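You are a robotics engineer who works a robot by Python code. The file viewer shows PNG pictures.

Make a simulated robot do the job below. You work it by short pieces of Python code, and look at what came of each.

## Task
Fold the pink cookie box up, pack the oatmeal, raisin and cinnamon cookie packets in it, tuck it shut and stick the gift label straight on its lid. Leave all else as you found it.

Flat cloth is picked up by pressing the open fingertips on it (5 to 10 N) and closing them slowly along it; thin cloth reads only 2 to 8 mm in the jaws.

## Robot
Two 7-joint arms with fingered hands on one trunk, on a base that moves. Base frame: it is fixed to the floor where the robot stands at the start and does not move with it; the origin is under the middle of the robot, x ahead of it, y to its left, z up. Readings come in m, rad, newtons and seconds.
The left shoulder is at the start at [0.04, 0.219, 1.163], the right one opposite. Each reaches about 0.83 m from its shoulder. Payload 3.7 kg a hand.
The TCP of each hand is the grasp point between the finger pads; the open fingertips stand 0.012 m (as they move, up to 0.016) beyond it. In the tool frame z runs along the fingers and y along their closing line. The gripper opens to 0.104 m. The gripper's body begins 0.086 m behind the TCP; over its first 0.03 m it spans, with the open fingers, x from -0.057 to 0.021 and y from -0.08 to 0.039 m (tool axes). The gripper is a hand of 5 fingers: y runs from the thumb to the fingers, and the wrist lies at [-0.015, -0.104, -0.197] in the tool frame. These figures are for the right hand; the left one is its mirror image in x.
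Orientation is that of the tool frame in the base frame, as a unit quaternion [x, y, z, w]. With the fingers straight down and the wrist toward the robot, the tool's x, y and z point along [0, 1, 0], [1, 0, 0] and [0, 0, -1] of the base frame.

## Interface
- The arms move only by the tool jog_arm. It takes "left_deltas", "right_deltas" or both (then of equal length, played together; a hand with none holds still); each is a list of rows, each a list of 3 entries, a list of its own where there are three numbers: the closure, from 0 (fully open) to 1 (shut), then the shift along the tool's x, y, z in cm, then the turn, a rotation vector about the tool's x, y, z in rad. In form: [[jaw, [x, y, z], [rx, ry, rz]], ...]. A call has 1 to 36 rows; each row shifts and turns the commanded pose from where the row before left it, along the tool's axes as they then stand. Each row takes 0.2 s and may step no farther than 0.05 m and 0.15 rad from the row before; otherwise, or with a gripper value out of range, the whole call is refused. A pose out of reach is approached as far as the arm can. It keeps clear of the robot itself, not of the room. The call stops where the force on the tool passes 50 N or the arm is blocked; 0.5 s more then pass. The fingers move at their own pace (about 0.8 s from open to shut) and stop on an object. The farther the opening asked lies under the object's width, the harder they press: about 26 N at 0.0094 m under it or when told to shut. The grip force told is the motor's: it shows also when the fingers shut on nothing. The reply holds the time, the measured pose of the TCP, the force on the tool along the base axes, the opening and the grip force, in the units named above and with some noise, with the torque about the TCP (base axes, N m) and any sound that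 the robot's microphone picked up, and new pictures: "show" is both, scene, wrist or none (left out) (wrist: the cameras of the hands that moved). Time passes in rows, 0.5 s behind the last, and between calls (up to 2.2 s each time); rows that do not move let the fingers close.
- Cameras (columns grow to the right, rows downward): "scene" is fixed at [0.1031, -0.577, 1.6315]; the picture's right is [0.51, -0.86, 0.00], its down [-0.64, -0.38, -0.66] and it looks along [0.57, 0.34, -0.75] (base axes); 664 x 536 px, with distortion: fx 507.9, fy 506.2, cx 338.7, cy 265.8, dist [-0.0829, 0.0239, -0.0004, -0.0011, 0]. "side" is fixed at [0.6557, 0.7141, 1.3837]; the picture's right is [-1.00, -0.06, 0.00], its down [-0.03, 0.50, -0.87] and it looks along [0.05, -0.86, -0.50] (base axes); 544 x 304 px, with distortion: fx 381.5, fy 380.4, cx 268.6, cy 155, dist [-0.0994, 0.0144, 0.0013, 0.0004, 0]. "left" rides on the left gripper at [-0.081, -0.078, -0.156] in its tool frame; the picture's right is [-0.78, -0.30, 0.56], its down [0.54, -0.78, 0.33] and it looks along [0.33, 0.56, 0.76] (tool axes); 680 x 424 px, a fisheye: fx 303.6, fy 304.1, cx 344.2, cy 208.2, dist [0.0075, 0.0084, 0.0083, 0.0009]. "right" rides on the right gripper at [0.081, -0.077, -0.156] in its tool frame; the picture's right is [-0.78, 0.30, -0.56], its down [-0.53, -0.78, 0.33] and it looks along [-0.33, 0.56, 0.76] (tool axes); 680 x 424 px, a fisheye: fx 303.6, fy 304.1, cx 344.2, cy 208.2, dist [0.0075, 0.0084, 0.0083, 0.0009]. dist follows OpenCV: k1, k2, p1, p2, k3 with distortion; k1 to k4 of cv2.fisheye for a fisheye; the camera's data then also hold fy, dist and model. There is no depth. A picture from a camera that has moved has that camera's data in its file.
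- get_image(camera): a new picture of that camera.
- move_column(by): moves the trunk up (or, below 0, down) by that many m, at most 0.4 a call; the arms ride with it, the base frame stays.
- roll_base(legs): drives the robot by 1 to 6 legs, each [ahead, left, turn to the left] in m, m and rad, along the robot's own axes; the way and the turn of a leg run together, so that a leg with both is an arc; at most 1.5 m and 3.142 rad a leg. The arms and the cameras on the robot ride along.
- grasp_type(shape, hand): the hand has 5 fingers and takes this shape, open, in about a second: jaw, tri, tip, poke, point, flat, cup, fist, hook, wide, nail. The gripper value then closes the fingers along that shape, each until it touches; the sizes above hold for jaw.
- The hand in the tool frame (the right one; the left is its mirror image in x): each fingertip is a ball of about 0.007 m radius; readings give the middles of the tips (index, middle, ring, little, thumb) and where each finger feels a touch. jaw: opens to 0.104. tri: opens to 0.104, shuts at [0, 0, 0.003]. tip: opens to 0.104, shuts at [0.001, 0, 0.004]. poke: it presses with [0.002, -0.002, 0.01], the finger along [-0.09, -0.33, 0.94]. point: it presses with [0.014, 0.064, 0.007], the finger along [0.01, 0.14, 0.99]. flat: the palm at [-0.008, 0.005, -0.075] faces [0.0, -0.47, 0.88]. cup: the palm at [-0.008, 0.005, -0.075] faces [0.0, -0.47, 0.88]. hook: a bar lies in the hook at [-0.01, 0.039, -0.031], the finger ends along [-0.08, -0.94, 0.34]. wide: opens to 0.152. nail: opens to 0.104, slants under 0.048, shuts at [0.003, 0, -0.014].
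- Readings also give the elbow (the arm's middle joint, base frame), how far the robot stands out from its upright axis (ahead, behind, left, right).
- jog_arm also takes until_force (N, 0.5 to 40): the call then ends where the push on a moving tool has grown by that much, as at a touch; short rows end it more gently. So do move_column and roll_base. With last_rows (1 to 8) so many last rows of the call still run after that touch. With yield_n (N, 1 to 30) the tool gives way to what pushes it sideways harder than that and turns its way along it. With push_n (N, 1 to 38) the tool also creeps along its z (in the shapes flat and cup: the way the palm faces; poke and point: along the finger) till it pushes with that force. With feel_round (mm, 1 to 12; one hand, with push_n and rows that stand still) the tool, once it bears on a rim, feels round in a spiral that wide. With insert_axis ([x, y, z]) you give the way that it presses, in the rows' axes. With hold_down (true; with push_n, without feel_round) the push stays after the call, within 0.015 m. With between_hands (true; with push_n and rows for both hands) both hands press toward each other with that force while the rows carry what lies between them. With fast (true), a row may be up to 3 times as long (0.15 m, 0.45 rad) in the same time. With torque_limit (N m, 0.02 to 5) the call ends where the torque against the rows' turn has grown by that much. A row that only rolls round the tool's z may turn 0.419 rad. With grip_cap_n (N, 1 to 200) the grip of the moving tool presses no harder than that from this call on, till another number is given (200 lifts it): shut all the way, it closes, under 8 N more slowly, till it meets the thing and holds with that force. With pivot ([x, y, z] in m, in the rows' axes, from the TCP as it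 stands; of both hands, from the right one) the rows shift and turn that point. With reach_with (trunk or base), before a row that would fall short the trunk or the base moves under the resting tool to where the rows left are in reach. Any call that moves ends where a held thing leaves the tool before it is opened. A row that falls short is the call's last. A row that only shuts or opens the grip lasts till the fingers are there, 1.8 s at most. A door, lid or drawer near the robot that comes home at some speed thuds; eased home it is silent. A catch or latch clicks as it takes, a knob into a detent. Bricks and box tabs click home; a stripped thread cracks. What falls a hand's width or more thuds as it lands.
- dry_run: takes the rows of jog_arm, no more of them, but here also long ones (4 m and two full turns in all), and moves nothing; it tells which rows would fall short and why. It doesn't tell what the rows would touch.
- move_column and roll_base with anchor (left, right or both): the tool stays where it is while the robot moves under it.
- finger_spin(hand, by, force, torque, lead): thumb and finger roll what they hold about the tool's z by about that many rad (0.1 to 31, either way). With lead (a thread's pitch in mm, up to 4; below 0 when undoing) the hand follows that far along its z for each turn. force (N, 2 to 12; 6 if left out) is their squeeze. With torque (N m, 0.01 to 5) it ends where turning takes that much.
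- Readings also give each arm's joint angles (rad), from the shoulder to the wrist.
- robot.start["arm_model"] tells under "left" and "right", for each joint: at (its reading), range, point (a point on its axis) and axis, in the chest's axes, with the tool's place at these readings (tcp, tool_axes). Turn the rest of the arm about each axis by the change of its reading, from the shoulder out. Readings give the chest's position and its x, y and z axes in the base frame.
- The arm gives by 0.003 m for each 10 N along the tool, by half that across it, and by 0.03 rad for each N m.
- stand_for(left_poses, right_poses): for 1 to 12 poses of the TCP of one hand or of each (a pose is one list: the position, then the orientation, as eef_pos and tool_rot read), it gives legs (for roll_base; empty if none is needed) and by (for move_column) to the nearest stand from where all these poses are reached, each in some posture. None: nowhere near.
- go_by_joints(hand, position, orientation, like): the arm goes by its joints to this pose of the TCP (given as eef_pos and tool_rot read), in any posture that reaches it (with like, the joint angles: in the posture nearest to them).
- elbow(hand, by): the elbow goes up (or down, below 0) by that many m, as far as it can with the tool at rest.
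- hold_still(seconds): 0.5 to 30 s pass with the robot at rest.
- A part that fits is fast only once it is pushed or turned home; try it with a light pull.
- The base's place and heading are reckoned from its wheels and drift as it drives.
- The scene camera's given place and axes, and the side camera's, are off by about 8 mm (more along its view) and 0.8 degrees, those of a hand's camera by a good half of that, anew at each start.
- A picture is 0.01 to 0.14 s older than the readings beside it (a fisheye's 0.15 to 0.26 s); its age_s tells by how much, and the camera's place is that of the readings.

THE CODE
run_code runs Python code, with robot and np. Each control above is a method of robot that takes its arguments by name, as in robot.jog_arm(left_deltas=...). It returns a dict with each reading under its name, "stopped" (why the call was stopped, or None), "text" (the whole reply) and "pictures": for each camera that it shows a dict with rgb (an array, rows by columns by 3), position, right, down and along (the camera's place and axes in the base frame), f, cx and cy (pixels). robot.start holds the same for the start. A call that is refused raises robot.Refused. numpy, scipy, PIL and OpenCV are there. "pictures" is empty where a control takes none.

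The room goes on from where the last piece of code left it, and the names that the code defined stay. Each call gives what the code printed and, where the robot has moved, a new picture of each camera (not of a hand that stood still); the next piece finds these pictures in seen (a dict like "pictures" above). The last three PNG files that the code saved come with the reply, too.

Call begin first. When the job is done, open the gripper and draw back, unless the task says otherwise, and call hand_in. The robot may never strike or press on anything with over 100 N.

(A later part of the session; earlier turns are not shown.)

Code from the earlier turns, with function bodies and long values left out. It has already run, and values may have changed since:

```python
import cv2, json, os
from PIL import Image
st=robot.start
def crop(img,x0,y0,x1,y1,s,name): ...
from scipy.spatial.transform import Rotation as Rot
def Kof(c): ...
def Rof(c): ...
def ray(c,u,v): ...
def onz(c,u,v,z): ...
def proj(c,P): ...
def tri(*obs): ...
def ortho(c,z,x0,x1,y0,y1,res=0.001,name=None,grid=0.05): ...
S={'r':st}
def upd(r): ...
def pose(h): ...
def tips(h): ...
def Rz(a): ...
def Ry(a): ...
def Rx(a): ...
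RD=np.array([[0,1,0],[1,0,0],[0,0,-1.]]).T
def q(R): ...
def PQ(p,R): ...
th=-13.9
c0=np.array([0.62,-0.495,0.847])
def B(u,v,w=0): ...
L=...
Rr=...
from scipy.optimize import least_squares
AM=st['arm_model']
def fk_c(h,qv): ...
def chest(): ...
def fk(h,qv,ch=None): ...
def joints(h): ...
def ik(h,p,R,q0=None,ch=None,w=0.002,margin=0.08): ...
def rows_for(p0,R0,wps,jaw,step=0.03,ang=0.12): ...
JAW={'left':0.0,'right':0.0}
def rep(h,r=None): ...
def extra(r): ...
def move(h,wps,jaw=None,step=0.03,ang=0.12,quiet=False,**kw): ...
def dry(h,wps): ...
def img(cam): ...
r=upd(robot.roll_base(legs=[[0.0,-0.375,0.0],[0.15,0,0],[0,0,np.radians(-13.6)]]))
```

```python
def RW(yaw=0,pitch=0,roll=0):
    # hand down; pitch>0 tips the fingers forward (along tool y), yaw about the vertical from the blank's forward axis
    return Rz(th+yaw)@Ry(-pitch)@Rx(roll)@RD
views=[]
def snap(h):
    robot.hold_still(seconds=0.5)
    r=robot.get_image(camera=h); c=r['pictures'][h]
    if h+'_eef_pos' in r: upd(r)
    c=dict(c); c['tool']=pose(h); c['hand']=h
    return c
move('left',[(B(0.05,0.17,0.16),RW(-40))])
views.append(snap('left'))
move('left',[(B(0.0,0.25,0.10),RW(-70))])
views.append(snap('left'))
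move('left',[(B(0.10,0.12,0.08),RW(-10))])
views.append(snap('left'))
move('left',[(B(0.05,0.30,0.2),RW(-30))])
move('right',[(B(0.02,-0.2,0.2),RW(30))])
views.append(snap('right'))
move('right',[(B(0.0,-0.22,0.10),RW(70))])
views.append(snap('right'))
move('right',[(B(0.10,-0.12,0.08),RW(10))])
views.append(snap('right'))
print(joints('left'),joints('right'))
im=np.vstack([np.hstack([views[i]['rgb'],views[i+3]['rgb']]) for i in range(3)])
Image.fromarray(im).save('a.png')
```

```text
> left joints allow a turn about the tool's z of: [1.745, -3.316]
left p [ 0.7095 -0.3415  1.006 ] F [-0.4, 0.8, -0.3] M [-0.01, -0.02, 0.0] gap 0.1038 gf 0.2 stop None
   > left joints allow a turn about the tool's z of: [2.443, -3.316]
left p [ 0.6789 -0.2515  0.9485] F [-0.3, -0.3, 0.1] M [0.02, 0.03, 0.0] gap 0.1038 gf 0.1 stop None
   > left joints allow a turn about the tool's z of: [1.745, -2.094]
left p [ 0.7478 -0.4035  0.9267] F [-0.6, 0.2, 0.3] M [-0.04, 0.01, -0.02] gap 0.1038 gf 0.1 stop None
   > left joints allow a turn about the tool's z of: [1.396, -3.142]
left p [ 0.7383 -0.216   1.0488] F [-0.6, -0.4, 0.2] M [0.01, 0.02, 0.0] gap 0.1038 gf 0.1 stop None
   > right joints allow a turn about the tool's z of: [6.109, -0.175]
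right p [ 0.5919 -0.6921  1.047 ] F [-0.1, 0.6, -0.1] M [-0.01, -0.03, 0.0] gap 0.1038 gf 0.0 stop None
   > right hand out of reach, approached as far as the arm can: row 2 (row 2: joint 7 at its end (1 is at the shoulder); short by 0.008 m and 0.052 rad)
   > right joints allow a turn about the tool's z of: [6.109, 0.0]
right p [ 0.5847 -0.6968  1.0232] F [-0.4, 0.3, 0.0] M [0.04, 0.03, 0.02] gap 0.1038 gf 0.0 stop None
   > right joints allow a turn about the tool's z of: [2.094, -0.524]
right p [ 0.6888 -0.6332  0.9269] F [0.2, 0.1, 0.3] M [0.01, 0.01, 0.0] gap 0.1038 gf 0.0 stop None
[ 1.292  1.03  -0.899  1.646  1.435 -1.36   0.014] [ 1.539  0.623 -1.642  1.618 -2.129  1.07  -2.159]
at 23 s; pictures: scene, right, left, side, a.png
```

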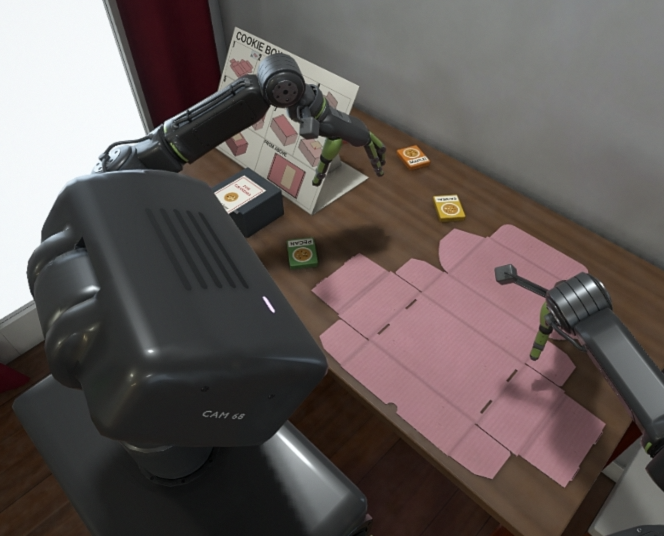

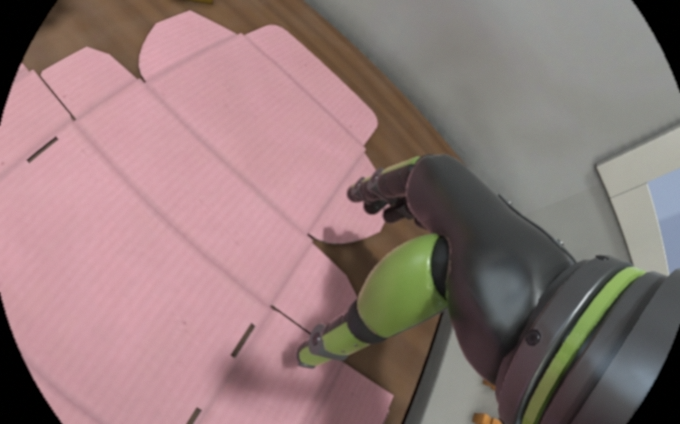

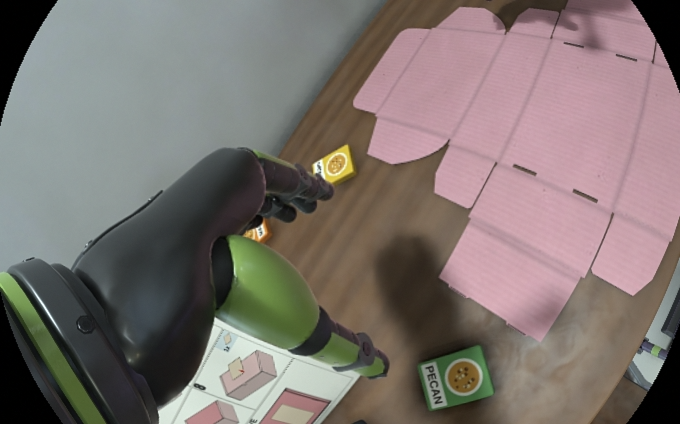

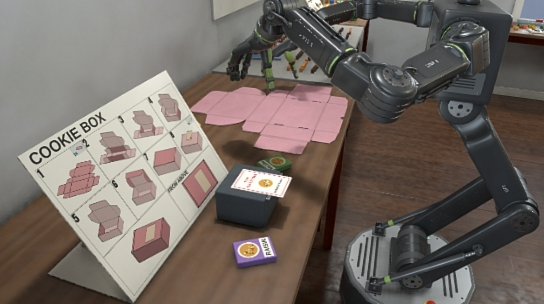

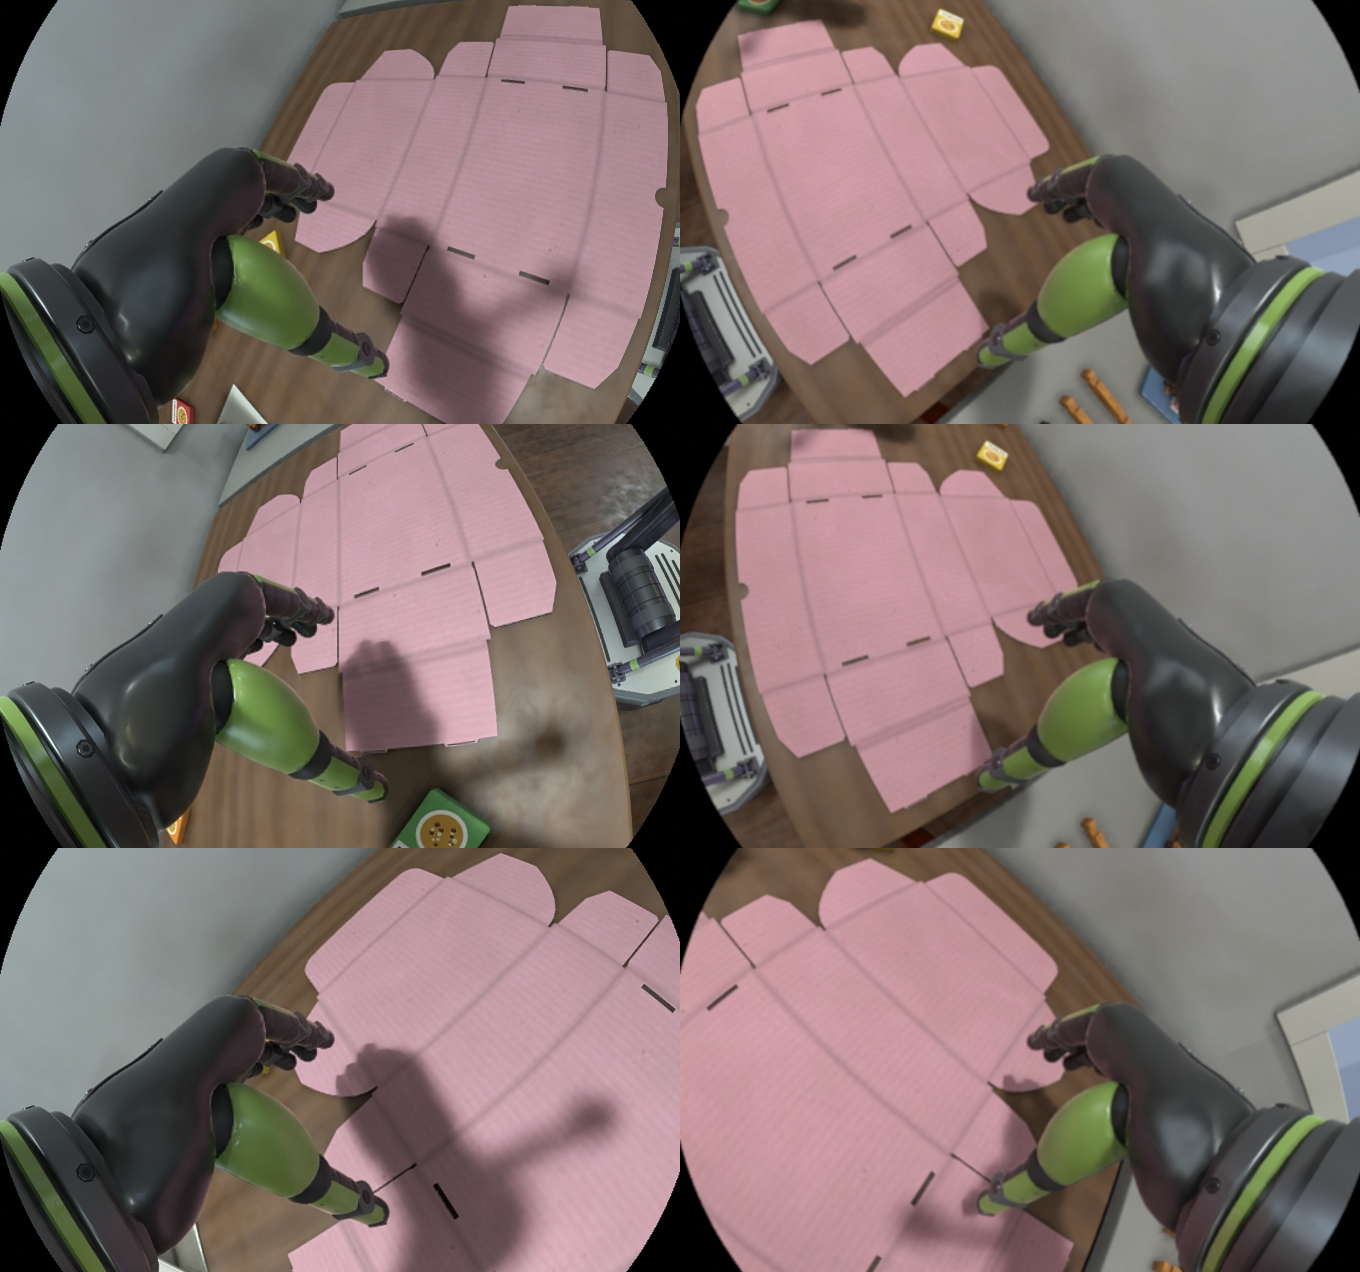

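```python
def orthoB(c,w,u0,u1,v0,v1,res=0.0005,name=None,grid=0.05,F=None):
    F=F or B
    us=np.arange(u1,u0,-res);vs=np.arange(v1,v0,-res)
    U,V=np.meshgrid(us,vs,indexing='ij')
    o=F(0,0,w);eu=F(1,0,w)-o;ev=F(0,1,w)-o
    Pw=o+U.reshape(-1,1)*eu+V.reshape(-1,1)*ev
    uv=proj(c,Pw).astype(np.float32)
    im=np.ascontiguousarray(cv2.remap(c['rgb'],uv[:,0].reshape(U.shape),uv[:,1].reshape(U.shape),cv2.INTER_CUBIC))
    if grid:
        for x in np.arange(np.ceil(u0/grid)*grid,u1,grid):
            r=int(round((u1-x)/res)); cv2.putText(im,'%.2f'%x,(2,r+4),0,0.4,(255,255,0),1)
            for y in np.arange(np.ceil(v0/grid)*grid,v1,grid):
                cv2.drawMarker(im,(int(round((v1-y)/res)),r),(0,255,255),0,5,1)
        for y in np.arange(np.ceil(v0/grid)*grid,v1,grid):
            qq=int(round((v1-y)/res)); cv2.putText(im,'%.2f'%y,(qq-16,12),0,0.4,(255,255,0),1)
    if name: Image.fromarray(im).save(name)
    return im
orthoB(views[0],0,-0.2,0.42,-0.33,0.33,0.0005,'a.png')
orthoB(views[3],0,-0.2,0.42,-0.33,0.33,0.0005,'b.png')
crop(views[1]['rgb'],270,120,590,350,4,'c.png')
```

```text
at 23 s; pictures: a.png, b.png, c.png
```

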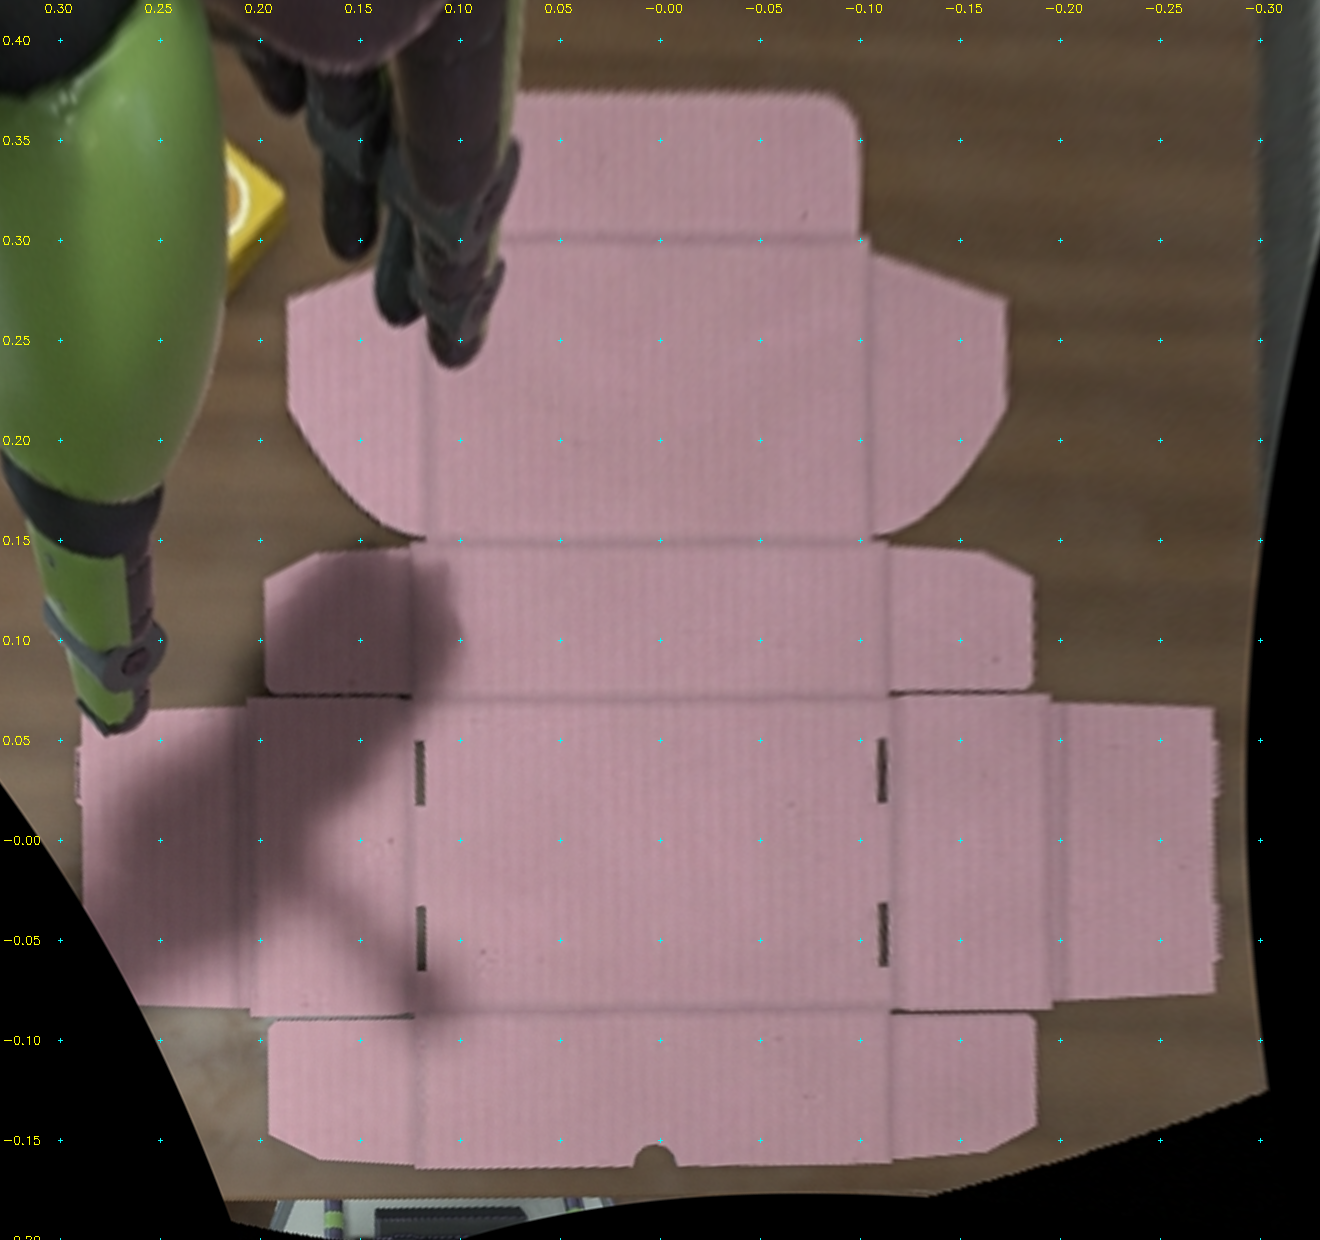

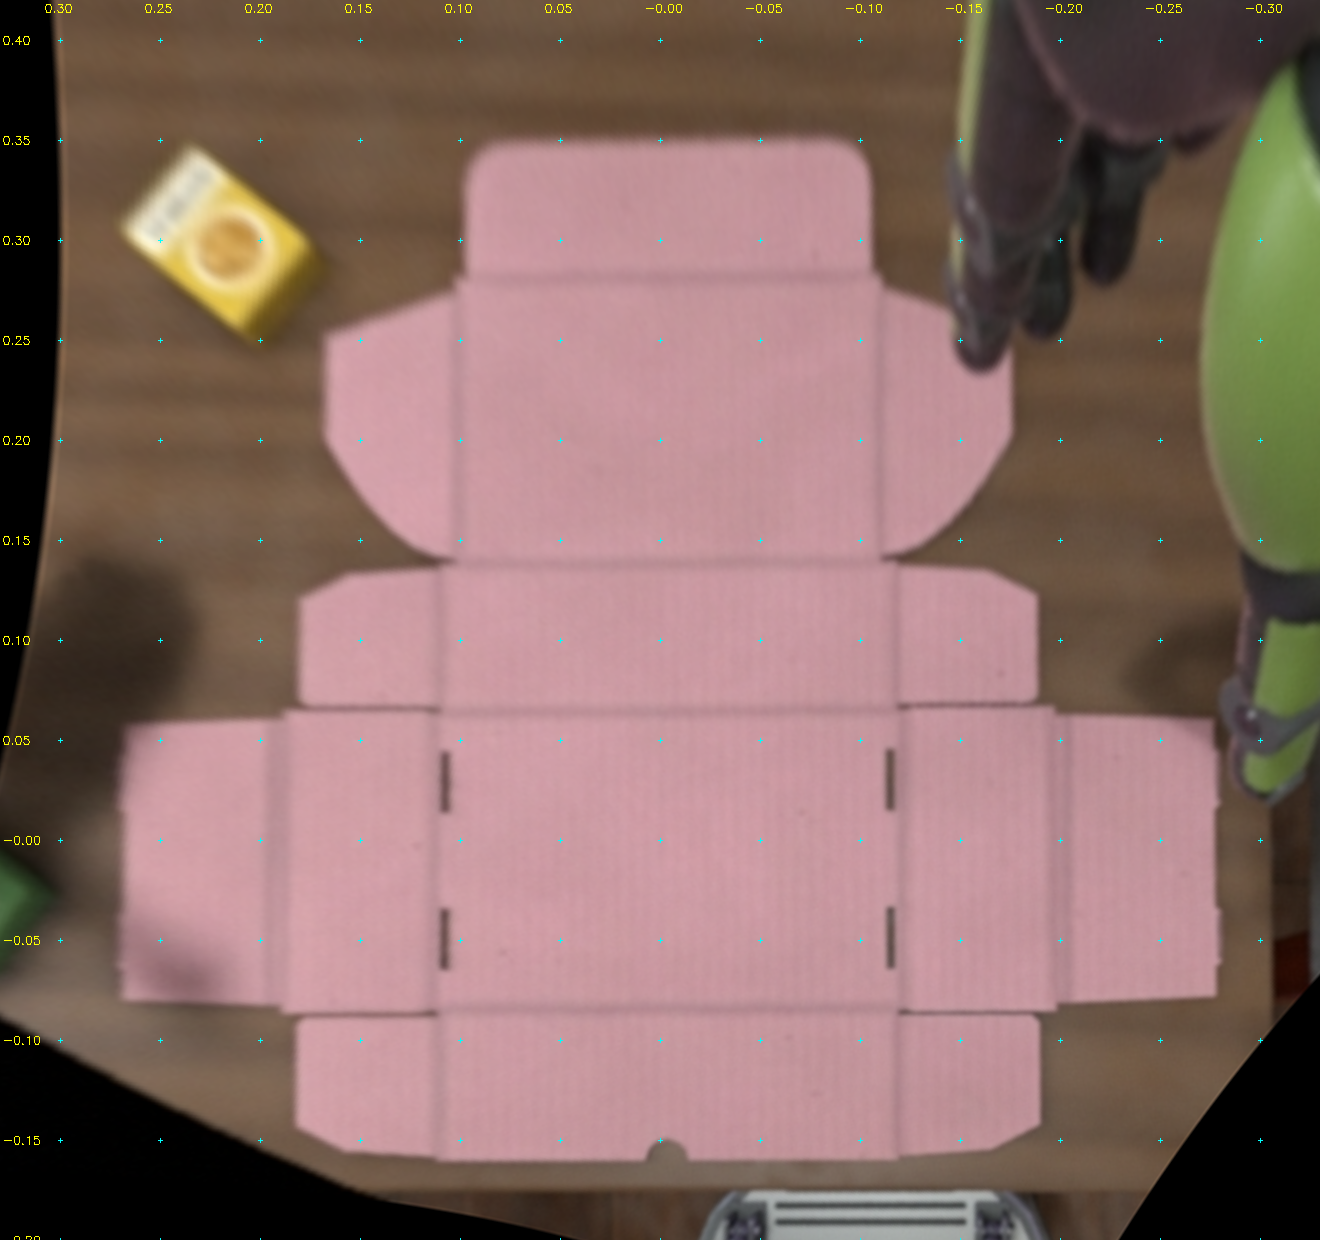

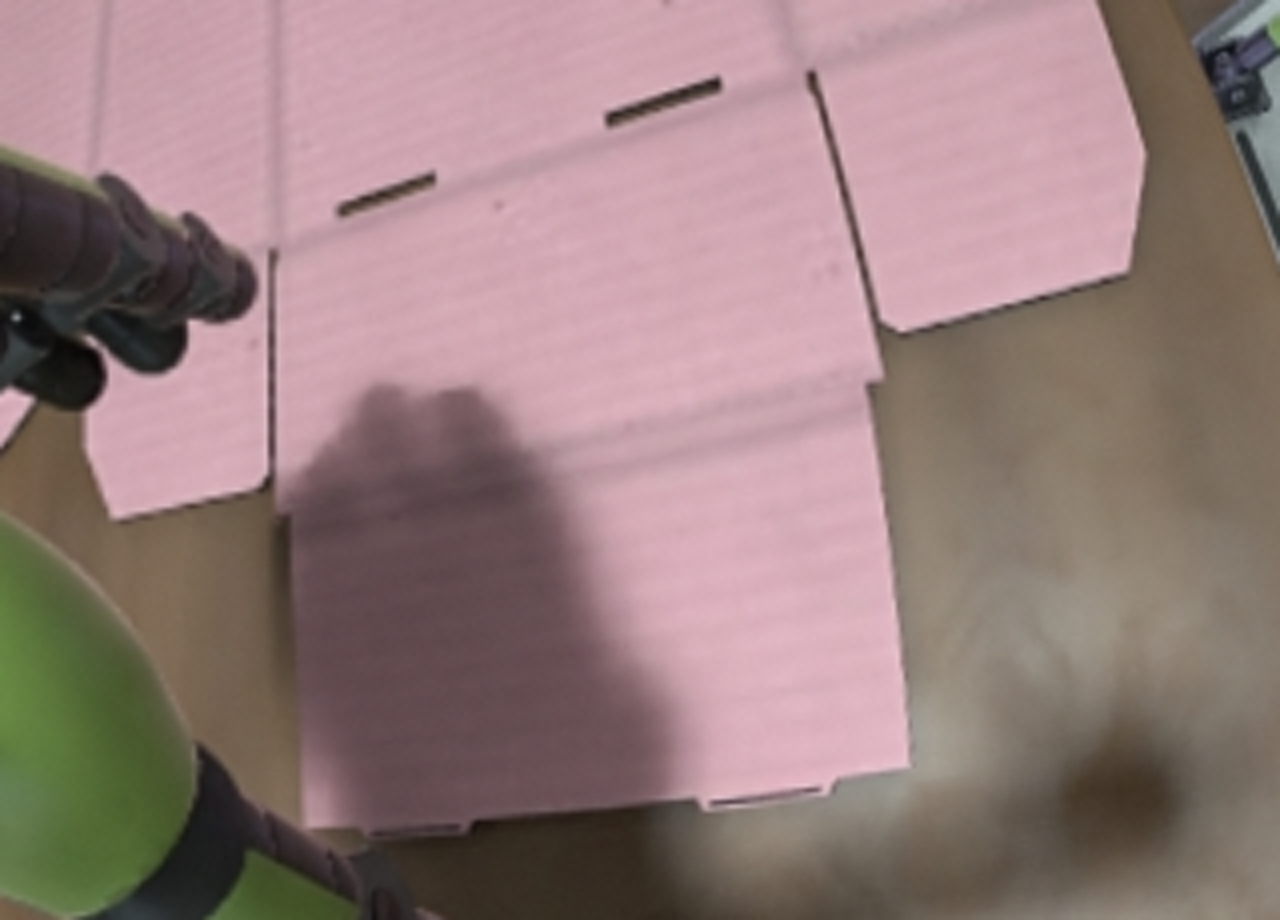

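```python
def axes0(h):
    out=[]
    p0,R0,_=fk_c(h,np.zeros(7))
    for i in range(7):
        e=np.zeros(7);e[i]=0.01
        p,R,_=fk_c(h,e); out.append(Rot.from_matrix(R@R0.T).as_rotvec()/0.01)
    return np.array(out)
print(axes0('left'));print(axes0('right'))
rng=np.random.default_rng(0)
def ik_all(h,p,R,n=20,ch=None):
    rg=np.array(AM[h]['range']);out=[]
    for i in range(n):
        q0=rng.uniform(rg[:,0],rg[:,1]); x,e=ik(h,p,R,q0,ch,w=0.0005)
        if e<0.002: out.append(x)
    return out
for x in ik_all('right',B(0,-0.2,0.15),RW(40)): print(x, fk('right',x)[2][3])
```

```text
[[ 0.     -1.      0.0014]
 [ 1.      0.      0.0024]
 [-0.0023  0.0014  1.    ]
 [ 0.     -1.      0.0013]
 [-0.0023  0.0014  1.    ]
 [ 0.0001 -1.      0.0014]
 [-0.0024  0.0015  1.    ]]
[[ 0.     -1.      0.0014]
 [-1.     -0.0001 -0.0024]
 [ 0.0024 -0.0015 -1.    ]
 [ 0.0001 -1.      0.0015]
 [ 0.0024 -0.0015 -1.    ]
 [ 0.0001 -1.      0.0015]
 [ 0.0025 -0.0015 -1.    ]]
[-0.6462  2.4726  0.3647  1.913  -0.8108  0.3179  2.922 ] [ 0.2495 -0.8227  1.3534]
[ 0.774   0.5611 -0.2514  1.9131  1.0211 -1.7758 -0.0576] [ 0.2905 -0.8063  0.982 ]
[-0.64    2.4856  0.3498  1.913  -0.7682  0.3071  2.8872] [ 0.2505 -0.8198  1.3562]
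[ 0.8167  0.6706 -0.3665  1.9132  1.1082 -1.6677  0.0031] [ 0.278  -0.8309  1.0029]
[ 0.7996  0.6329 -0.3246  1.9132  1.0787 -1.7059 -0.0169] [ 0.2823 -0.8226  0.9951]
at 23 s; pictures: none, as the robot has not moved
```

```python
move('right',[(B(0.0,-0.25,0.27),RW(10))])
x,e=ik('right',B(0,-0.25,0.27),RW(20),[1.29,1.03,-0.9,1.65,1.43,-1.36,0.01]);print(x,e)
try:
    r=upd(robot.go_by_joints(hand='right',position=B(0,-0.25,0.27).tolist(),orientation=q(RW(20)),like=x.tolist())); extra(r); rep('right'); print(joints('right'))
except robot.Refused as ex: print(ex)
```

```text
> right joints allow a turn about the tool's z of: [2.618, -0.349]
right p [ 0.559  -0.7438  1.1173] F [-0.5, -0.5, -0.6] M [-0.02, 0.0, -0.04] gap 0.1038 gf 0.1 stop None
[ 1.4483  1.0013 -0.8821  1.8683  1.3795 -1.5719  0.4396] 1.7276751996758218e-05
it found no way there; nothing moved
at 25 s; pictures: scene, right, side
```

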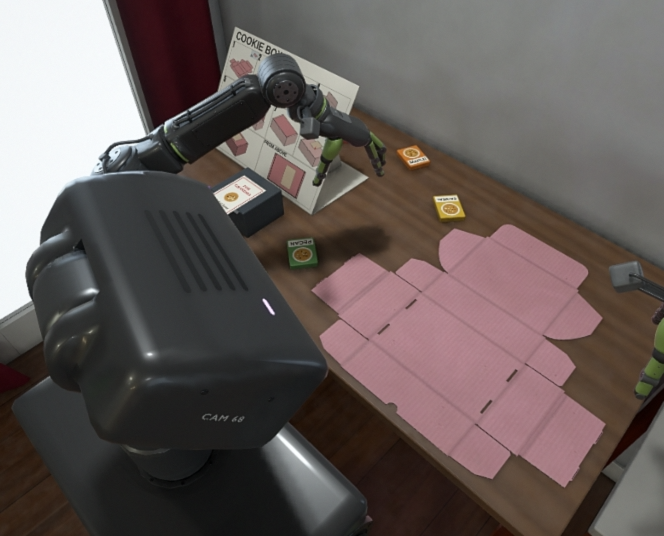

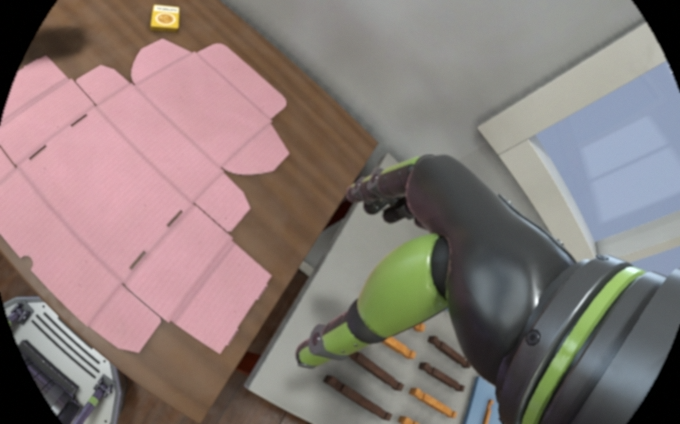

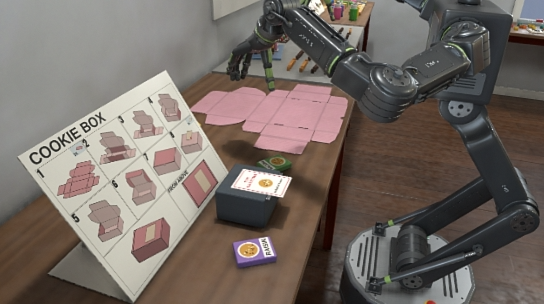

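```python
q0=joints('right');print(q0)
qa=np.array([1.0,0.8,-0.8,2.0,q0[4],0.1,q0[6]])
qb=np.array([1.0,0.8,-0.8,2.0,1.38,-0.1,0.44])
qc=x.copy()
def inB(p): return Rz(th).T@(np.array(p)-c0)
for a,b in((q0,qa),(qa,qb),(qb,qc)):
    for s in np.linspace(0,1,5):
        p,R,pts=fk('right',a+(b-a)*s); print(round(s,2),inB(p),inB(pts[5]),inB(pts[3]))
```

```text
[ 1.869  1.084 -1.422  1.911 -1.696  1.401 -2.457]
0.0 [-0.0018 -0.2529  0.2714] [-0.102  -0.2868  0.4686] [-0.2901 -0.4879  0.3671]
0.25 [ 0.0192 -0.1547  0.2712] [-0.0904 -0.2612  0.4347] [-0.2648 -0.4758  0.3364]
0.5 [ 0.0183 -0.0725  0.2939] [-0.0841 -0.2413  0.3991] [-0.2474 -0.4628  0.297 ]
0.75 [ 0.0075 -0.0249  0.3371] [-0.0824 -0.2282  0.3627] [-0.2405 -0.449   0.2512]
1.0 [-0.0017 -0.0242  0.3882] [-0.0848 -0.2223  0.3255] [-0.2457 -0.4345  0.2022]
0.0 [-0.0017 -0.0242  0.3882] [-0.0848 -0.2223  0.3255] [-0.2457 -0.4345  0.2022]
0.25 [-0.0042 -0.0522  0.4465] [-0.0847 -0.2223  0.3255] [-0.2457 -0.4345  0.2022]
0.5 [ 0.0466 -0.081   0.4389] [-0.0847 -0.2223  0.3255] [-0.2457 -0.4345  0.2022]
0.75 [ 0.0561 -0.0588  0.3848] [-0.0847 -0.2223  0.3255] [-0.2457 -0.4345  0.2022]
1.0 [ 0.0066 -0.0251  0.3786] [-0.0847 -0.2223  0.3255] [-0.2457 -0.4345  0.2022]
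0.0 [ 0.0066 -0.0251  0.3786] [-0.0847 -0.2223  0.3255] [-0.2457 -0.4345  0.2022]
0.25 [ 0.026  -0.0446  0.333 ] [-0.0799 -0.2399  0.3597] [-0.2443 -0.4456  0.2301]
0.5 [ 0.0355 -0.0948  0.2953] [-0.0795 -0.2587  0.3951] [-0.247  -0.4562  0.2571]
0.75 [ 0.0285 -0.1672  0.2731] [-0.0838 -0.2787  0.4313] [-0.2536 -0.4662  0.2824]
1.0 [ 0.   -0.25  0.27] [-0.093  -0.2998  0.4673] [-0.2636 -0.4756  0.3056]
at 25 s; pictures: none, as the robot has not moved
```

```python
def goq(h,qv):
    p,R,_=fk(h,qv)
    r=upd(robot.go_by_joints(hand=h,position=p.tolist(),orientation=q(R),like=list(map(float,qv)))); extra(r); print(joints(h)); return r
qa=np.array([1.0,0.8,-0.8,2.0,q0[4],0.3,q0[6]])
qb=np.array([1.0,0.8,-0.8,2.0,1.38,-0.3,0.44])
for qq in (qa,qb,qc):
    try: goq('right',qq)
    except robot.Refused as ex: print(ex); break
```

```text
[ 1.541  0.962 -1.506  2.007 -1.401 -0.11  -2.522]
[ 1.239  0.904 -1.107  2.007  1.148 -0.117  0.794]
[ 1.445  0.998 -0.88   1.878  1.375 -1.578  0.449]
at 35 s; pictures: scene, right, side
```

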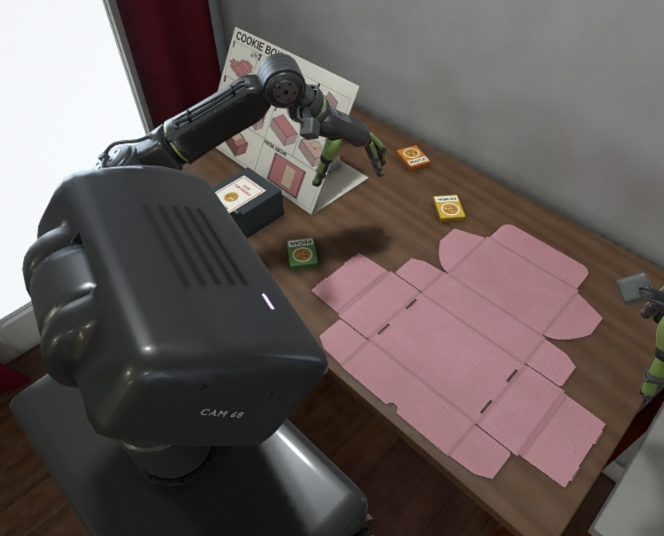

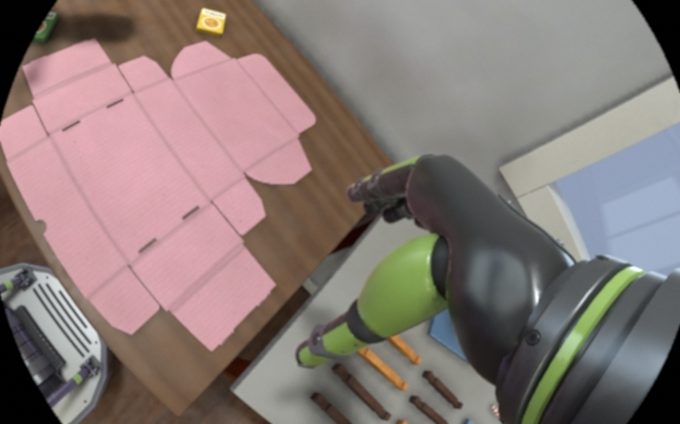

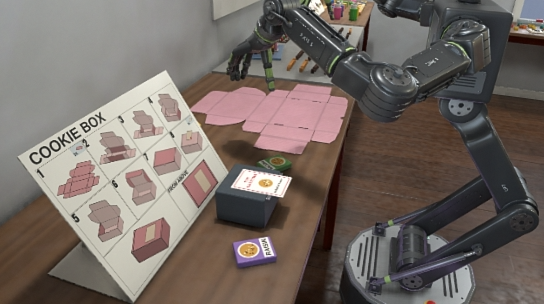

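```python
for p,R in [(B(0.05,-0.17,0.16),RW(45)),(B(0.0,-0.2,0.10),RW(80)),(B(0.12,-0.08,0.12),RW(110)),(B(0.02,-0.10,0.12),RW(30,25))]:
    move('right',[(p,R)]); views.append(snap('right'))
move('right',[(B(0.0,-0.30,0.2),RW(40))])
for p,R in [(B(0.12,0.08,0.12),RW(-100)),(B(0.02,0.10,0.12),RW(-30,25))]:
    move('left',[(p,R)]); views.append(snap('left'))
move('left',[(B(0.0,0.22,0.17),RW(-70,20))])
move('right',[(B(0.03,-0.06,0.10),RW(10))])
ims=[];SH={}
for sh in ['jaw','nail','tip','poke','point','flat','hook','fist','tri','wide']:
    r=upd(robot.grasp_type(shape=sh,hand='right')); JAW['right']=0
    SH[sh]=np.array(r['right_fingertips']); print(sh,r['right_fingertips'],r['right_finger_gap'])
    ims.append(img('left')['rgb'][0:300,300:640].copy())
Image.fromarray(cv2.resize(np.vstack([np.hstack(ims[:5]),np.hstack(ims[5:])]),None,fx=1,fy=1)).save('a.png')
```

```text
> right joints allow a turn about the tool's z of: [3.316, -1.745]
right p [ 0.6296 -0.6699  1.007 ] F [0.0, -0.2, 0.4] M [-0.01, -0.02, 0.02] gap 0.1038 gf 0.0 stop None
   > right joints allow a turn about the tool's z of: [3.491, -2.269]
right p [ 0.572  -0.691   0.9486] F [0.7, -0.5, -0.1] M [-0.01, -0.01, -0.02] gap 0.1038 gf 0.0 stop None
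   > right hand out of reach, approached as far as the arm can: row 6 (row 6: the arm is stretched; short by 0.007 m and 0.017 rad)
   > right joints allow a turn about the tool's z of: [0.0, 0.0]
right p [ 0.7122 -0.6045  0.9685] F [-0.2, 0.6, 0.0] M [0.04, -0.04, -0.02] gap 0.1038 gf 0.1 stop None
   > right joints allow a turn about the tool's z of: [1.571, -3.665]
right p [ 0.6134 -0.5985  0.9641] F [-0.2, -0.6, -0.4] M [0.0, -0.04, 0.01] gap 0.1038 gf 0.0 stop None
   > right joints allow a turn about the tool's z of: [3.316, -2.618]
right p [ 0.5489 -0.7843  1.0484] F [0.2, -0.8, 0.4] M [0.0, -0.02, -0.01] gap 0.1038 gf 0.0 stop None
   > left joints allow a turn about the tool's z of: [0.0, -3.316]
left p [ 0.7542 -0.4465  0.9687] F [-0.8, 0.0, 0.0] M [0.03, -0.02, -0.03] gap 0.1038 gf 0.0 stop None
   > left joints allow a turn about the tool's z of: [3.665, -1.222]
left p [ 0.6639 -0.4039  0.9663] F [0.0, -0.2, 0.7] M [-0.01, 0.02, -0.01] gap 0.1038 gf 0.1 stop None
   > left joints allow a turn about the tool's z of: [2.443, -3.316]
left p [ 0.673  -0.2794  1.0195] F [-0.5, 0.0, -0.1] M [-0.03, -0.01, -0.02] gap 0.1038 gf 0.0 stop None
   > right joints allow a turn about the tool's z of: [2.443, -2.793]
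right p [ 0.6336 -0.5625  0.9478] F [-1.1, 0.6, -0.2] M [0.03, -0.01, -0.01] gap 0.1038 gf 0.0 stop None
jaw [[0.006, 0.0573, 0.0029], [-0.011, 0.059, 0.0037], [-0.0273, 0.0595, -0.0001], [-0.0431, 0.0569, -0.0191], [-0.0001, -0.0594, 0.0018]] 0.1038
nail [[0.0002, 0.0581, 0.0034], [-0.0095, -0.0029, -0.0464], [-0.0256, -0.0077, -0.0527], [-0.0363, -0.0094, -0.0565], [-0.0001, -0.0594, 0.0018]] 0.1034
tip [[-0.0003, 0.0578, 0.0016], [-0.0089, -0.0038, -0.0468], [-0.0251, -0.0079, -0.0552], [-0.036, -0.0083, -0.0615], [-0.0006, -0.0605, 0.002]] 0.1041
poke [[0.0023, -0.0038, 0.001], [-0.0089, -0.0025, -0.0448], [-0.0245, -0.007, -0.0524], [-0.0383, -0.0089, -0.0568], [0.0143, 0.0033, -0.0359]] 0.0
point [[0.0138, 0.0604, 0.0021], [-0.01, -0.007, -0.0547], [-0.0259, -0.0102, -0.0572], [-0.0385, -0.0122, -0.0616], [0.0179, 0.0325, -0.026]] 0.0
flat [[0.0129, 0.0942, -0.0204], [-0.0114, 0.0992, -0.0115], [-0.0325, 0.0925, -0.0182], [-0.056, 0.067, -0.0271], [0.042, 0.0573, -0.0482]] 0.0
hook [[0.008, 0.0348, -0.0138], [-0.0107, 0.0397, -0.007], [-0.0301, 0.0336, -0.0149], [-0.048, 0.0264, -0.0292], [0.0487, 0.0485, -0.0421]] 0.04
fist [[0.006, -0.0055, -0.056], [-0.0098, -0.0064, -0.0547], [-0.0244, -0.0105, -0.0567], [-0.0386, -0.0098, -0.0612], [0.0203, 0.0208, -0.0189]] 0.0001
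tri [[0.0093, 0.0563, 0.0025], [-0.0095, 0.0556, 0.0048], [-0.0247, -0.0072, -0.0577], [-0.0366, -0.0089, -0.0625], [0.0012, -0.0556, 0.003]] 0.0949
wide [[0.0064, 0.0819, -0.0133], [-0.0108, 0.0798, -0.0115], [-0.028, 0.0739, -0.0119], [-0.0469, 0.0685, -0.0294], [0.0023, -0.0826, -0.0132]] 0.1494
at 69 s; pictures: scene, right, left, side, a.png
```

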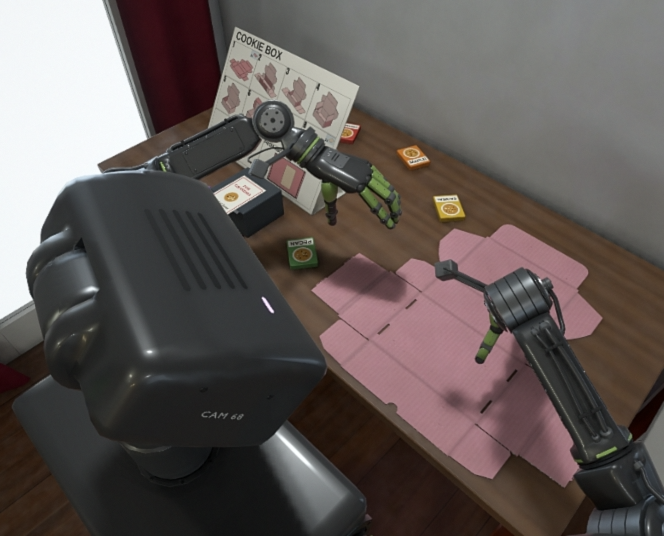

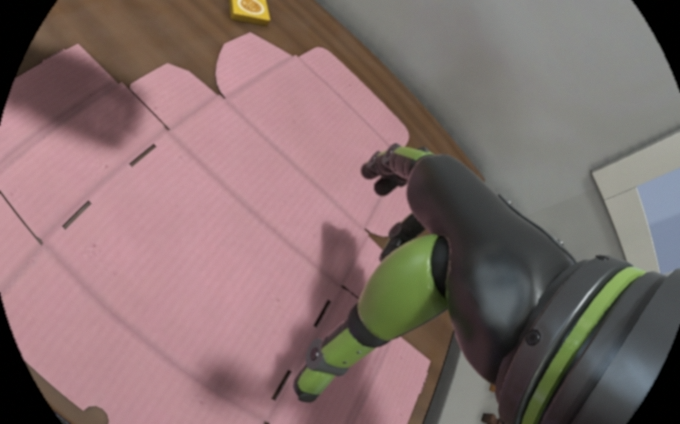

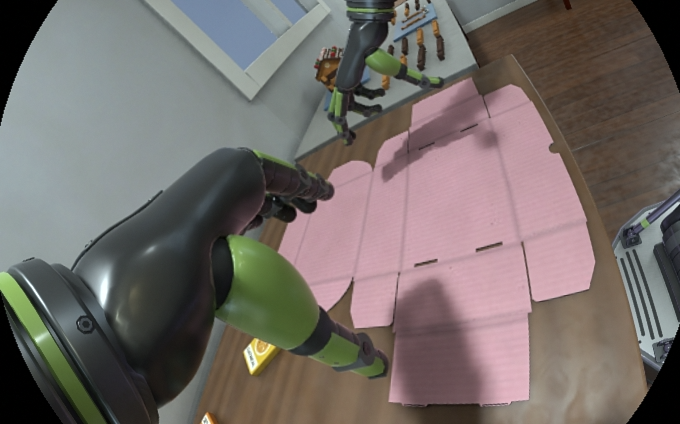

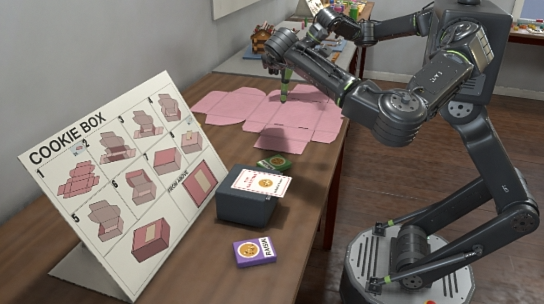

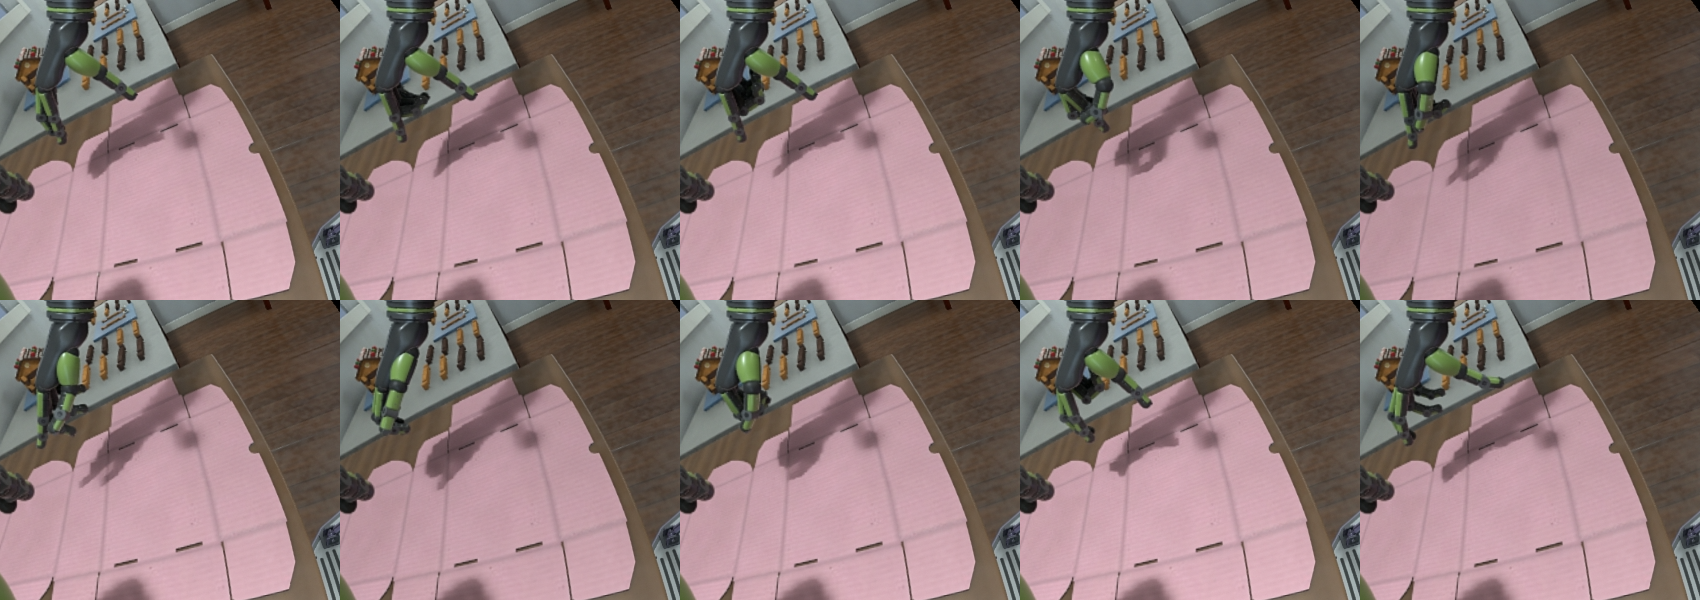

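```python
def grip(h,j,n=1,**kw):
    r=upd(robot.jog_arm(**{h+'_deltas':[[float(j),[0,0,0],[0,0,0]]]*n},**kw)); JAW[h]=j; return r
def shape(h,s):
    r=upd(robot.grasp_type(shape=s,hand=h)); JAW[h]=0.0; return r
move('right',[(B(0.03,0.0,0.07),RW(20))])
move('left',[(B(-0.01,0.17,0.12),RW(-80,35))])
shape('right','nail'); ims=[]
for j in (0,0.4,0.55,0.7,0.85,1.0):
    r=grip('right',j); print(j,r['right_finger_gap'],r['right_fingertips'][0],r['right_fingertips'][4])
    ims.append(img('left')['rgb'])
Image.fromarray(np.vstack([np.hstack([cv2.resize(i[0:220,300:520],None,fx=2.4,fy=2.4,interpolation=cv2.INTER_CUBIC) for i in ims[k:k+3]]) for k in(0,3)])).save('a.png')
shape('right','jaw')
for j in (0.5,0.75,1.0):
    r=grip('right',j); print(j,r['right_finger_gap'],r['right_fingertips'])
shape('right','poke')
def touch(h,d,dist,f=3,step=0.002,**kw):
    p,R=pose(h); d=np.array(d,float); d/=np.linalg.norm(d)
    return move(h,[(p+d*dist,None)],step=max(step,dist/35),until_force=f,**kw)
move('right',[(B(0.0,-0.03,0.035),RW(40))])
r=touch('right',[0,0,-1],0.04,2); print(r['text'])
print(tips('right')[0])
```

```text
> right joints allow a turn about the tool's z of: [2.443, -2.269]
right p [ 0.6498 -0.5014  0.9145] F [0.2, -0.6, -0.3] M [-0.01, 0.02, 0.0] gap 0.1525 gf 0.0 stop None
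   > left joints allow a turn about the tool's z of: [2.269, -0.698]
left p [ 0.6508 -0.3265  0.9675] F [-0.4, 0.6, 0.2] M [-0.02, 0.01, 0.0] gap 0.1038 gf 0.0 stop None
0 0.1038 [-0.0003, 0.0589, 0.0023] [-0.0004, -0.0604, 0.0021]
0.4 0.0627 [-0.0002, 0.0373, -0.0032] [-0.0001, -0.0394, -0.0042]
0.55 0.0463 [0.0011, 0.0304, -0.0135] [0.0014, -0.0308, -0.0153]
0.7 0.0306 [0.0024, 0.0215, -0.0153] [0.0025, -0.0232, -0.0164]
0.85 0.015 [0.0037, 0.0135, -0.0141] [0.0031, -0.0157, -0.0166]
1.0 0.0 [0.0039, 0.0048, -0.0131] [0.003, -0.0079, -0.0155]
0.5 0.0522 [[0.0063, 0.033, 0.004], [-0.0107, 0.0329, 0.0039], [-0.0271, 0.0341, 0.0001], [-0.042, 0.0356, -0.0119], [-0.0001, -0.034, 0.0026]]
0.75 0.023 [[0.0068, 0.0187, 0.0043], [-0.011, 0.0205, 0.0039], [-0.0274, 0.0203, -0.0003], [-0.0413, 0.0233, -0.0116], [0.0, -0.0196, 0.0033]]
1.0 0.0 [[0.0061, 0.0019, 0.0041], [-0.0113, 0.0045, 0.0026], [-0.0272, 0.0035, 0.0012], [-0.0431, 0.0056, -0.0129], [-0.001, -0.0051, 0.0031]]
   > right joints allow a turn about the tool's z of: [2.618, -3.142]
right p [ 0.6149 -0.5214  0.8831] F [-0.4, 0.4, -0.1] M [0.01, -0.02, 0.04] gap 0.0 gf 0.1 stop None
   > right_touch: [[0.005, 0.0026, 0.0109], -, -, -, -]
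   > right joints allow a turn about the tool's z of: [2.618, -2.967]
   > stopped in row 17 (right hand): the force on the tool changed by as much as was asked; the commanded pose now lies on the row's line, as far along as the tool got
right p [ 0.6134 -0.5237  0.8559] F [0.0, -0.7, 1.3] M [-0.01, 0.04, 0.0] gap 0.0 gf 0.0 stop stopped in row 17 (right hand): the force on the tool changed by as much as was asked; the commanded pose now lies on the row's line, as far along as the tool got
clock: 91.1
left_eef_pos: [0.6508, -0.3263, 0.9675]
left_tool_rot: [0.953, -0.032, -0.008, 0.302]
left_contact_force: [0.0, -0.2, 0.1]
left_moment: [0.02, -0.02, 0.03]
left_finger_gap: 0.1038
left_gripper_force: 0.1
left_shape: jaw
left_fingertips: [[-0.0054, 0.0572, 0.0025], [0.0111, 0.0592, 0.0041], [0.028, 0.0599, -0.0004], [0.0426, 0.0578, -0.0187], [0.0004, -0.0589, 0.0016]]
left_joint angles: [0.726, 0.935, -0.658, 1.616, 2.215, -1.082, -1.183]
left_elbow: [0.4335, 0.0325, 1.0244]
right_eef_pos: [0.6134, -0.5237, 0.8559]
right_tool_rot: [0.528, 0.849, 0.002, -0.002]
right_contact_force: [0.0, -0.7, 1.3]
right_moment: [-0.01, 0.04, 0.0]
right_finger_gap: 0.0
right_gripper_force: 0.0
right_shape: poke
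right_fingertips: [[0.0015, 0.0012, 0.0028], [-0.0079, -0.0032, -0.0464], [-0.0248, -0.0063, -0.0546], [-0.0365, -0.0099, -0.0624], [0.0064, -0.0034, -0.041]]
right_touch: [[0.005, 0.0026, 0.0109], -, -, -, -]
right_joint angles: [0.991, 0.543, -1.197, 1.813, 0.819, -1.136, 0.483]
right_elbow: [0.3317, -0.8027, 1.0166]
right joints allow a turn about the tool's z of: [2.618, -2.967]
trunk travel left (down, up): [-0.401, 0.07]
robot x, y, heading: [0.1465, -0.3779, -0.243]
stands out: [0.547, 0.343, 0.544, 0.437]
chest position: [0.1491, -0.377, 1.1632]
chest axes: [[0.9712, -0.2381, -0.0021], [0.2381, 0.9713, -0.0009], [0.0023, 0.0003, 1.0]]
stopped in row 17 (right hand): the force on the tool changed by as much as was asked; the commanded pose now lies on the row's line, as far along as the tool got
[ 0.6138 -0.5218  0.8531]
at 91 s; pictures: scene, right, left, side, a.png
```

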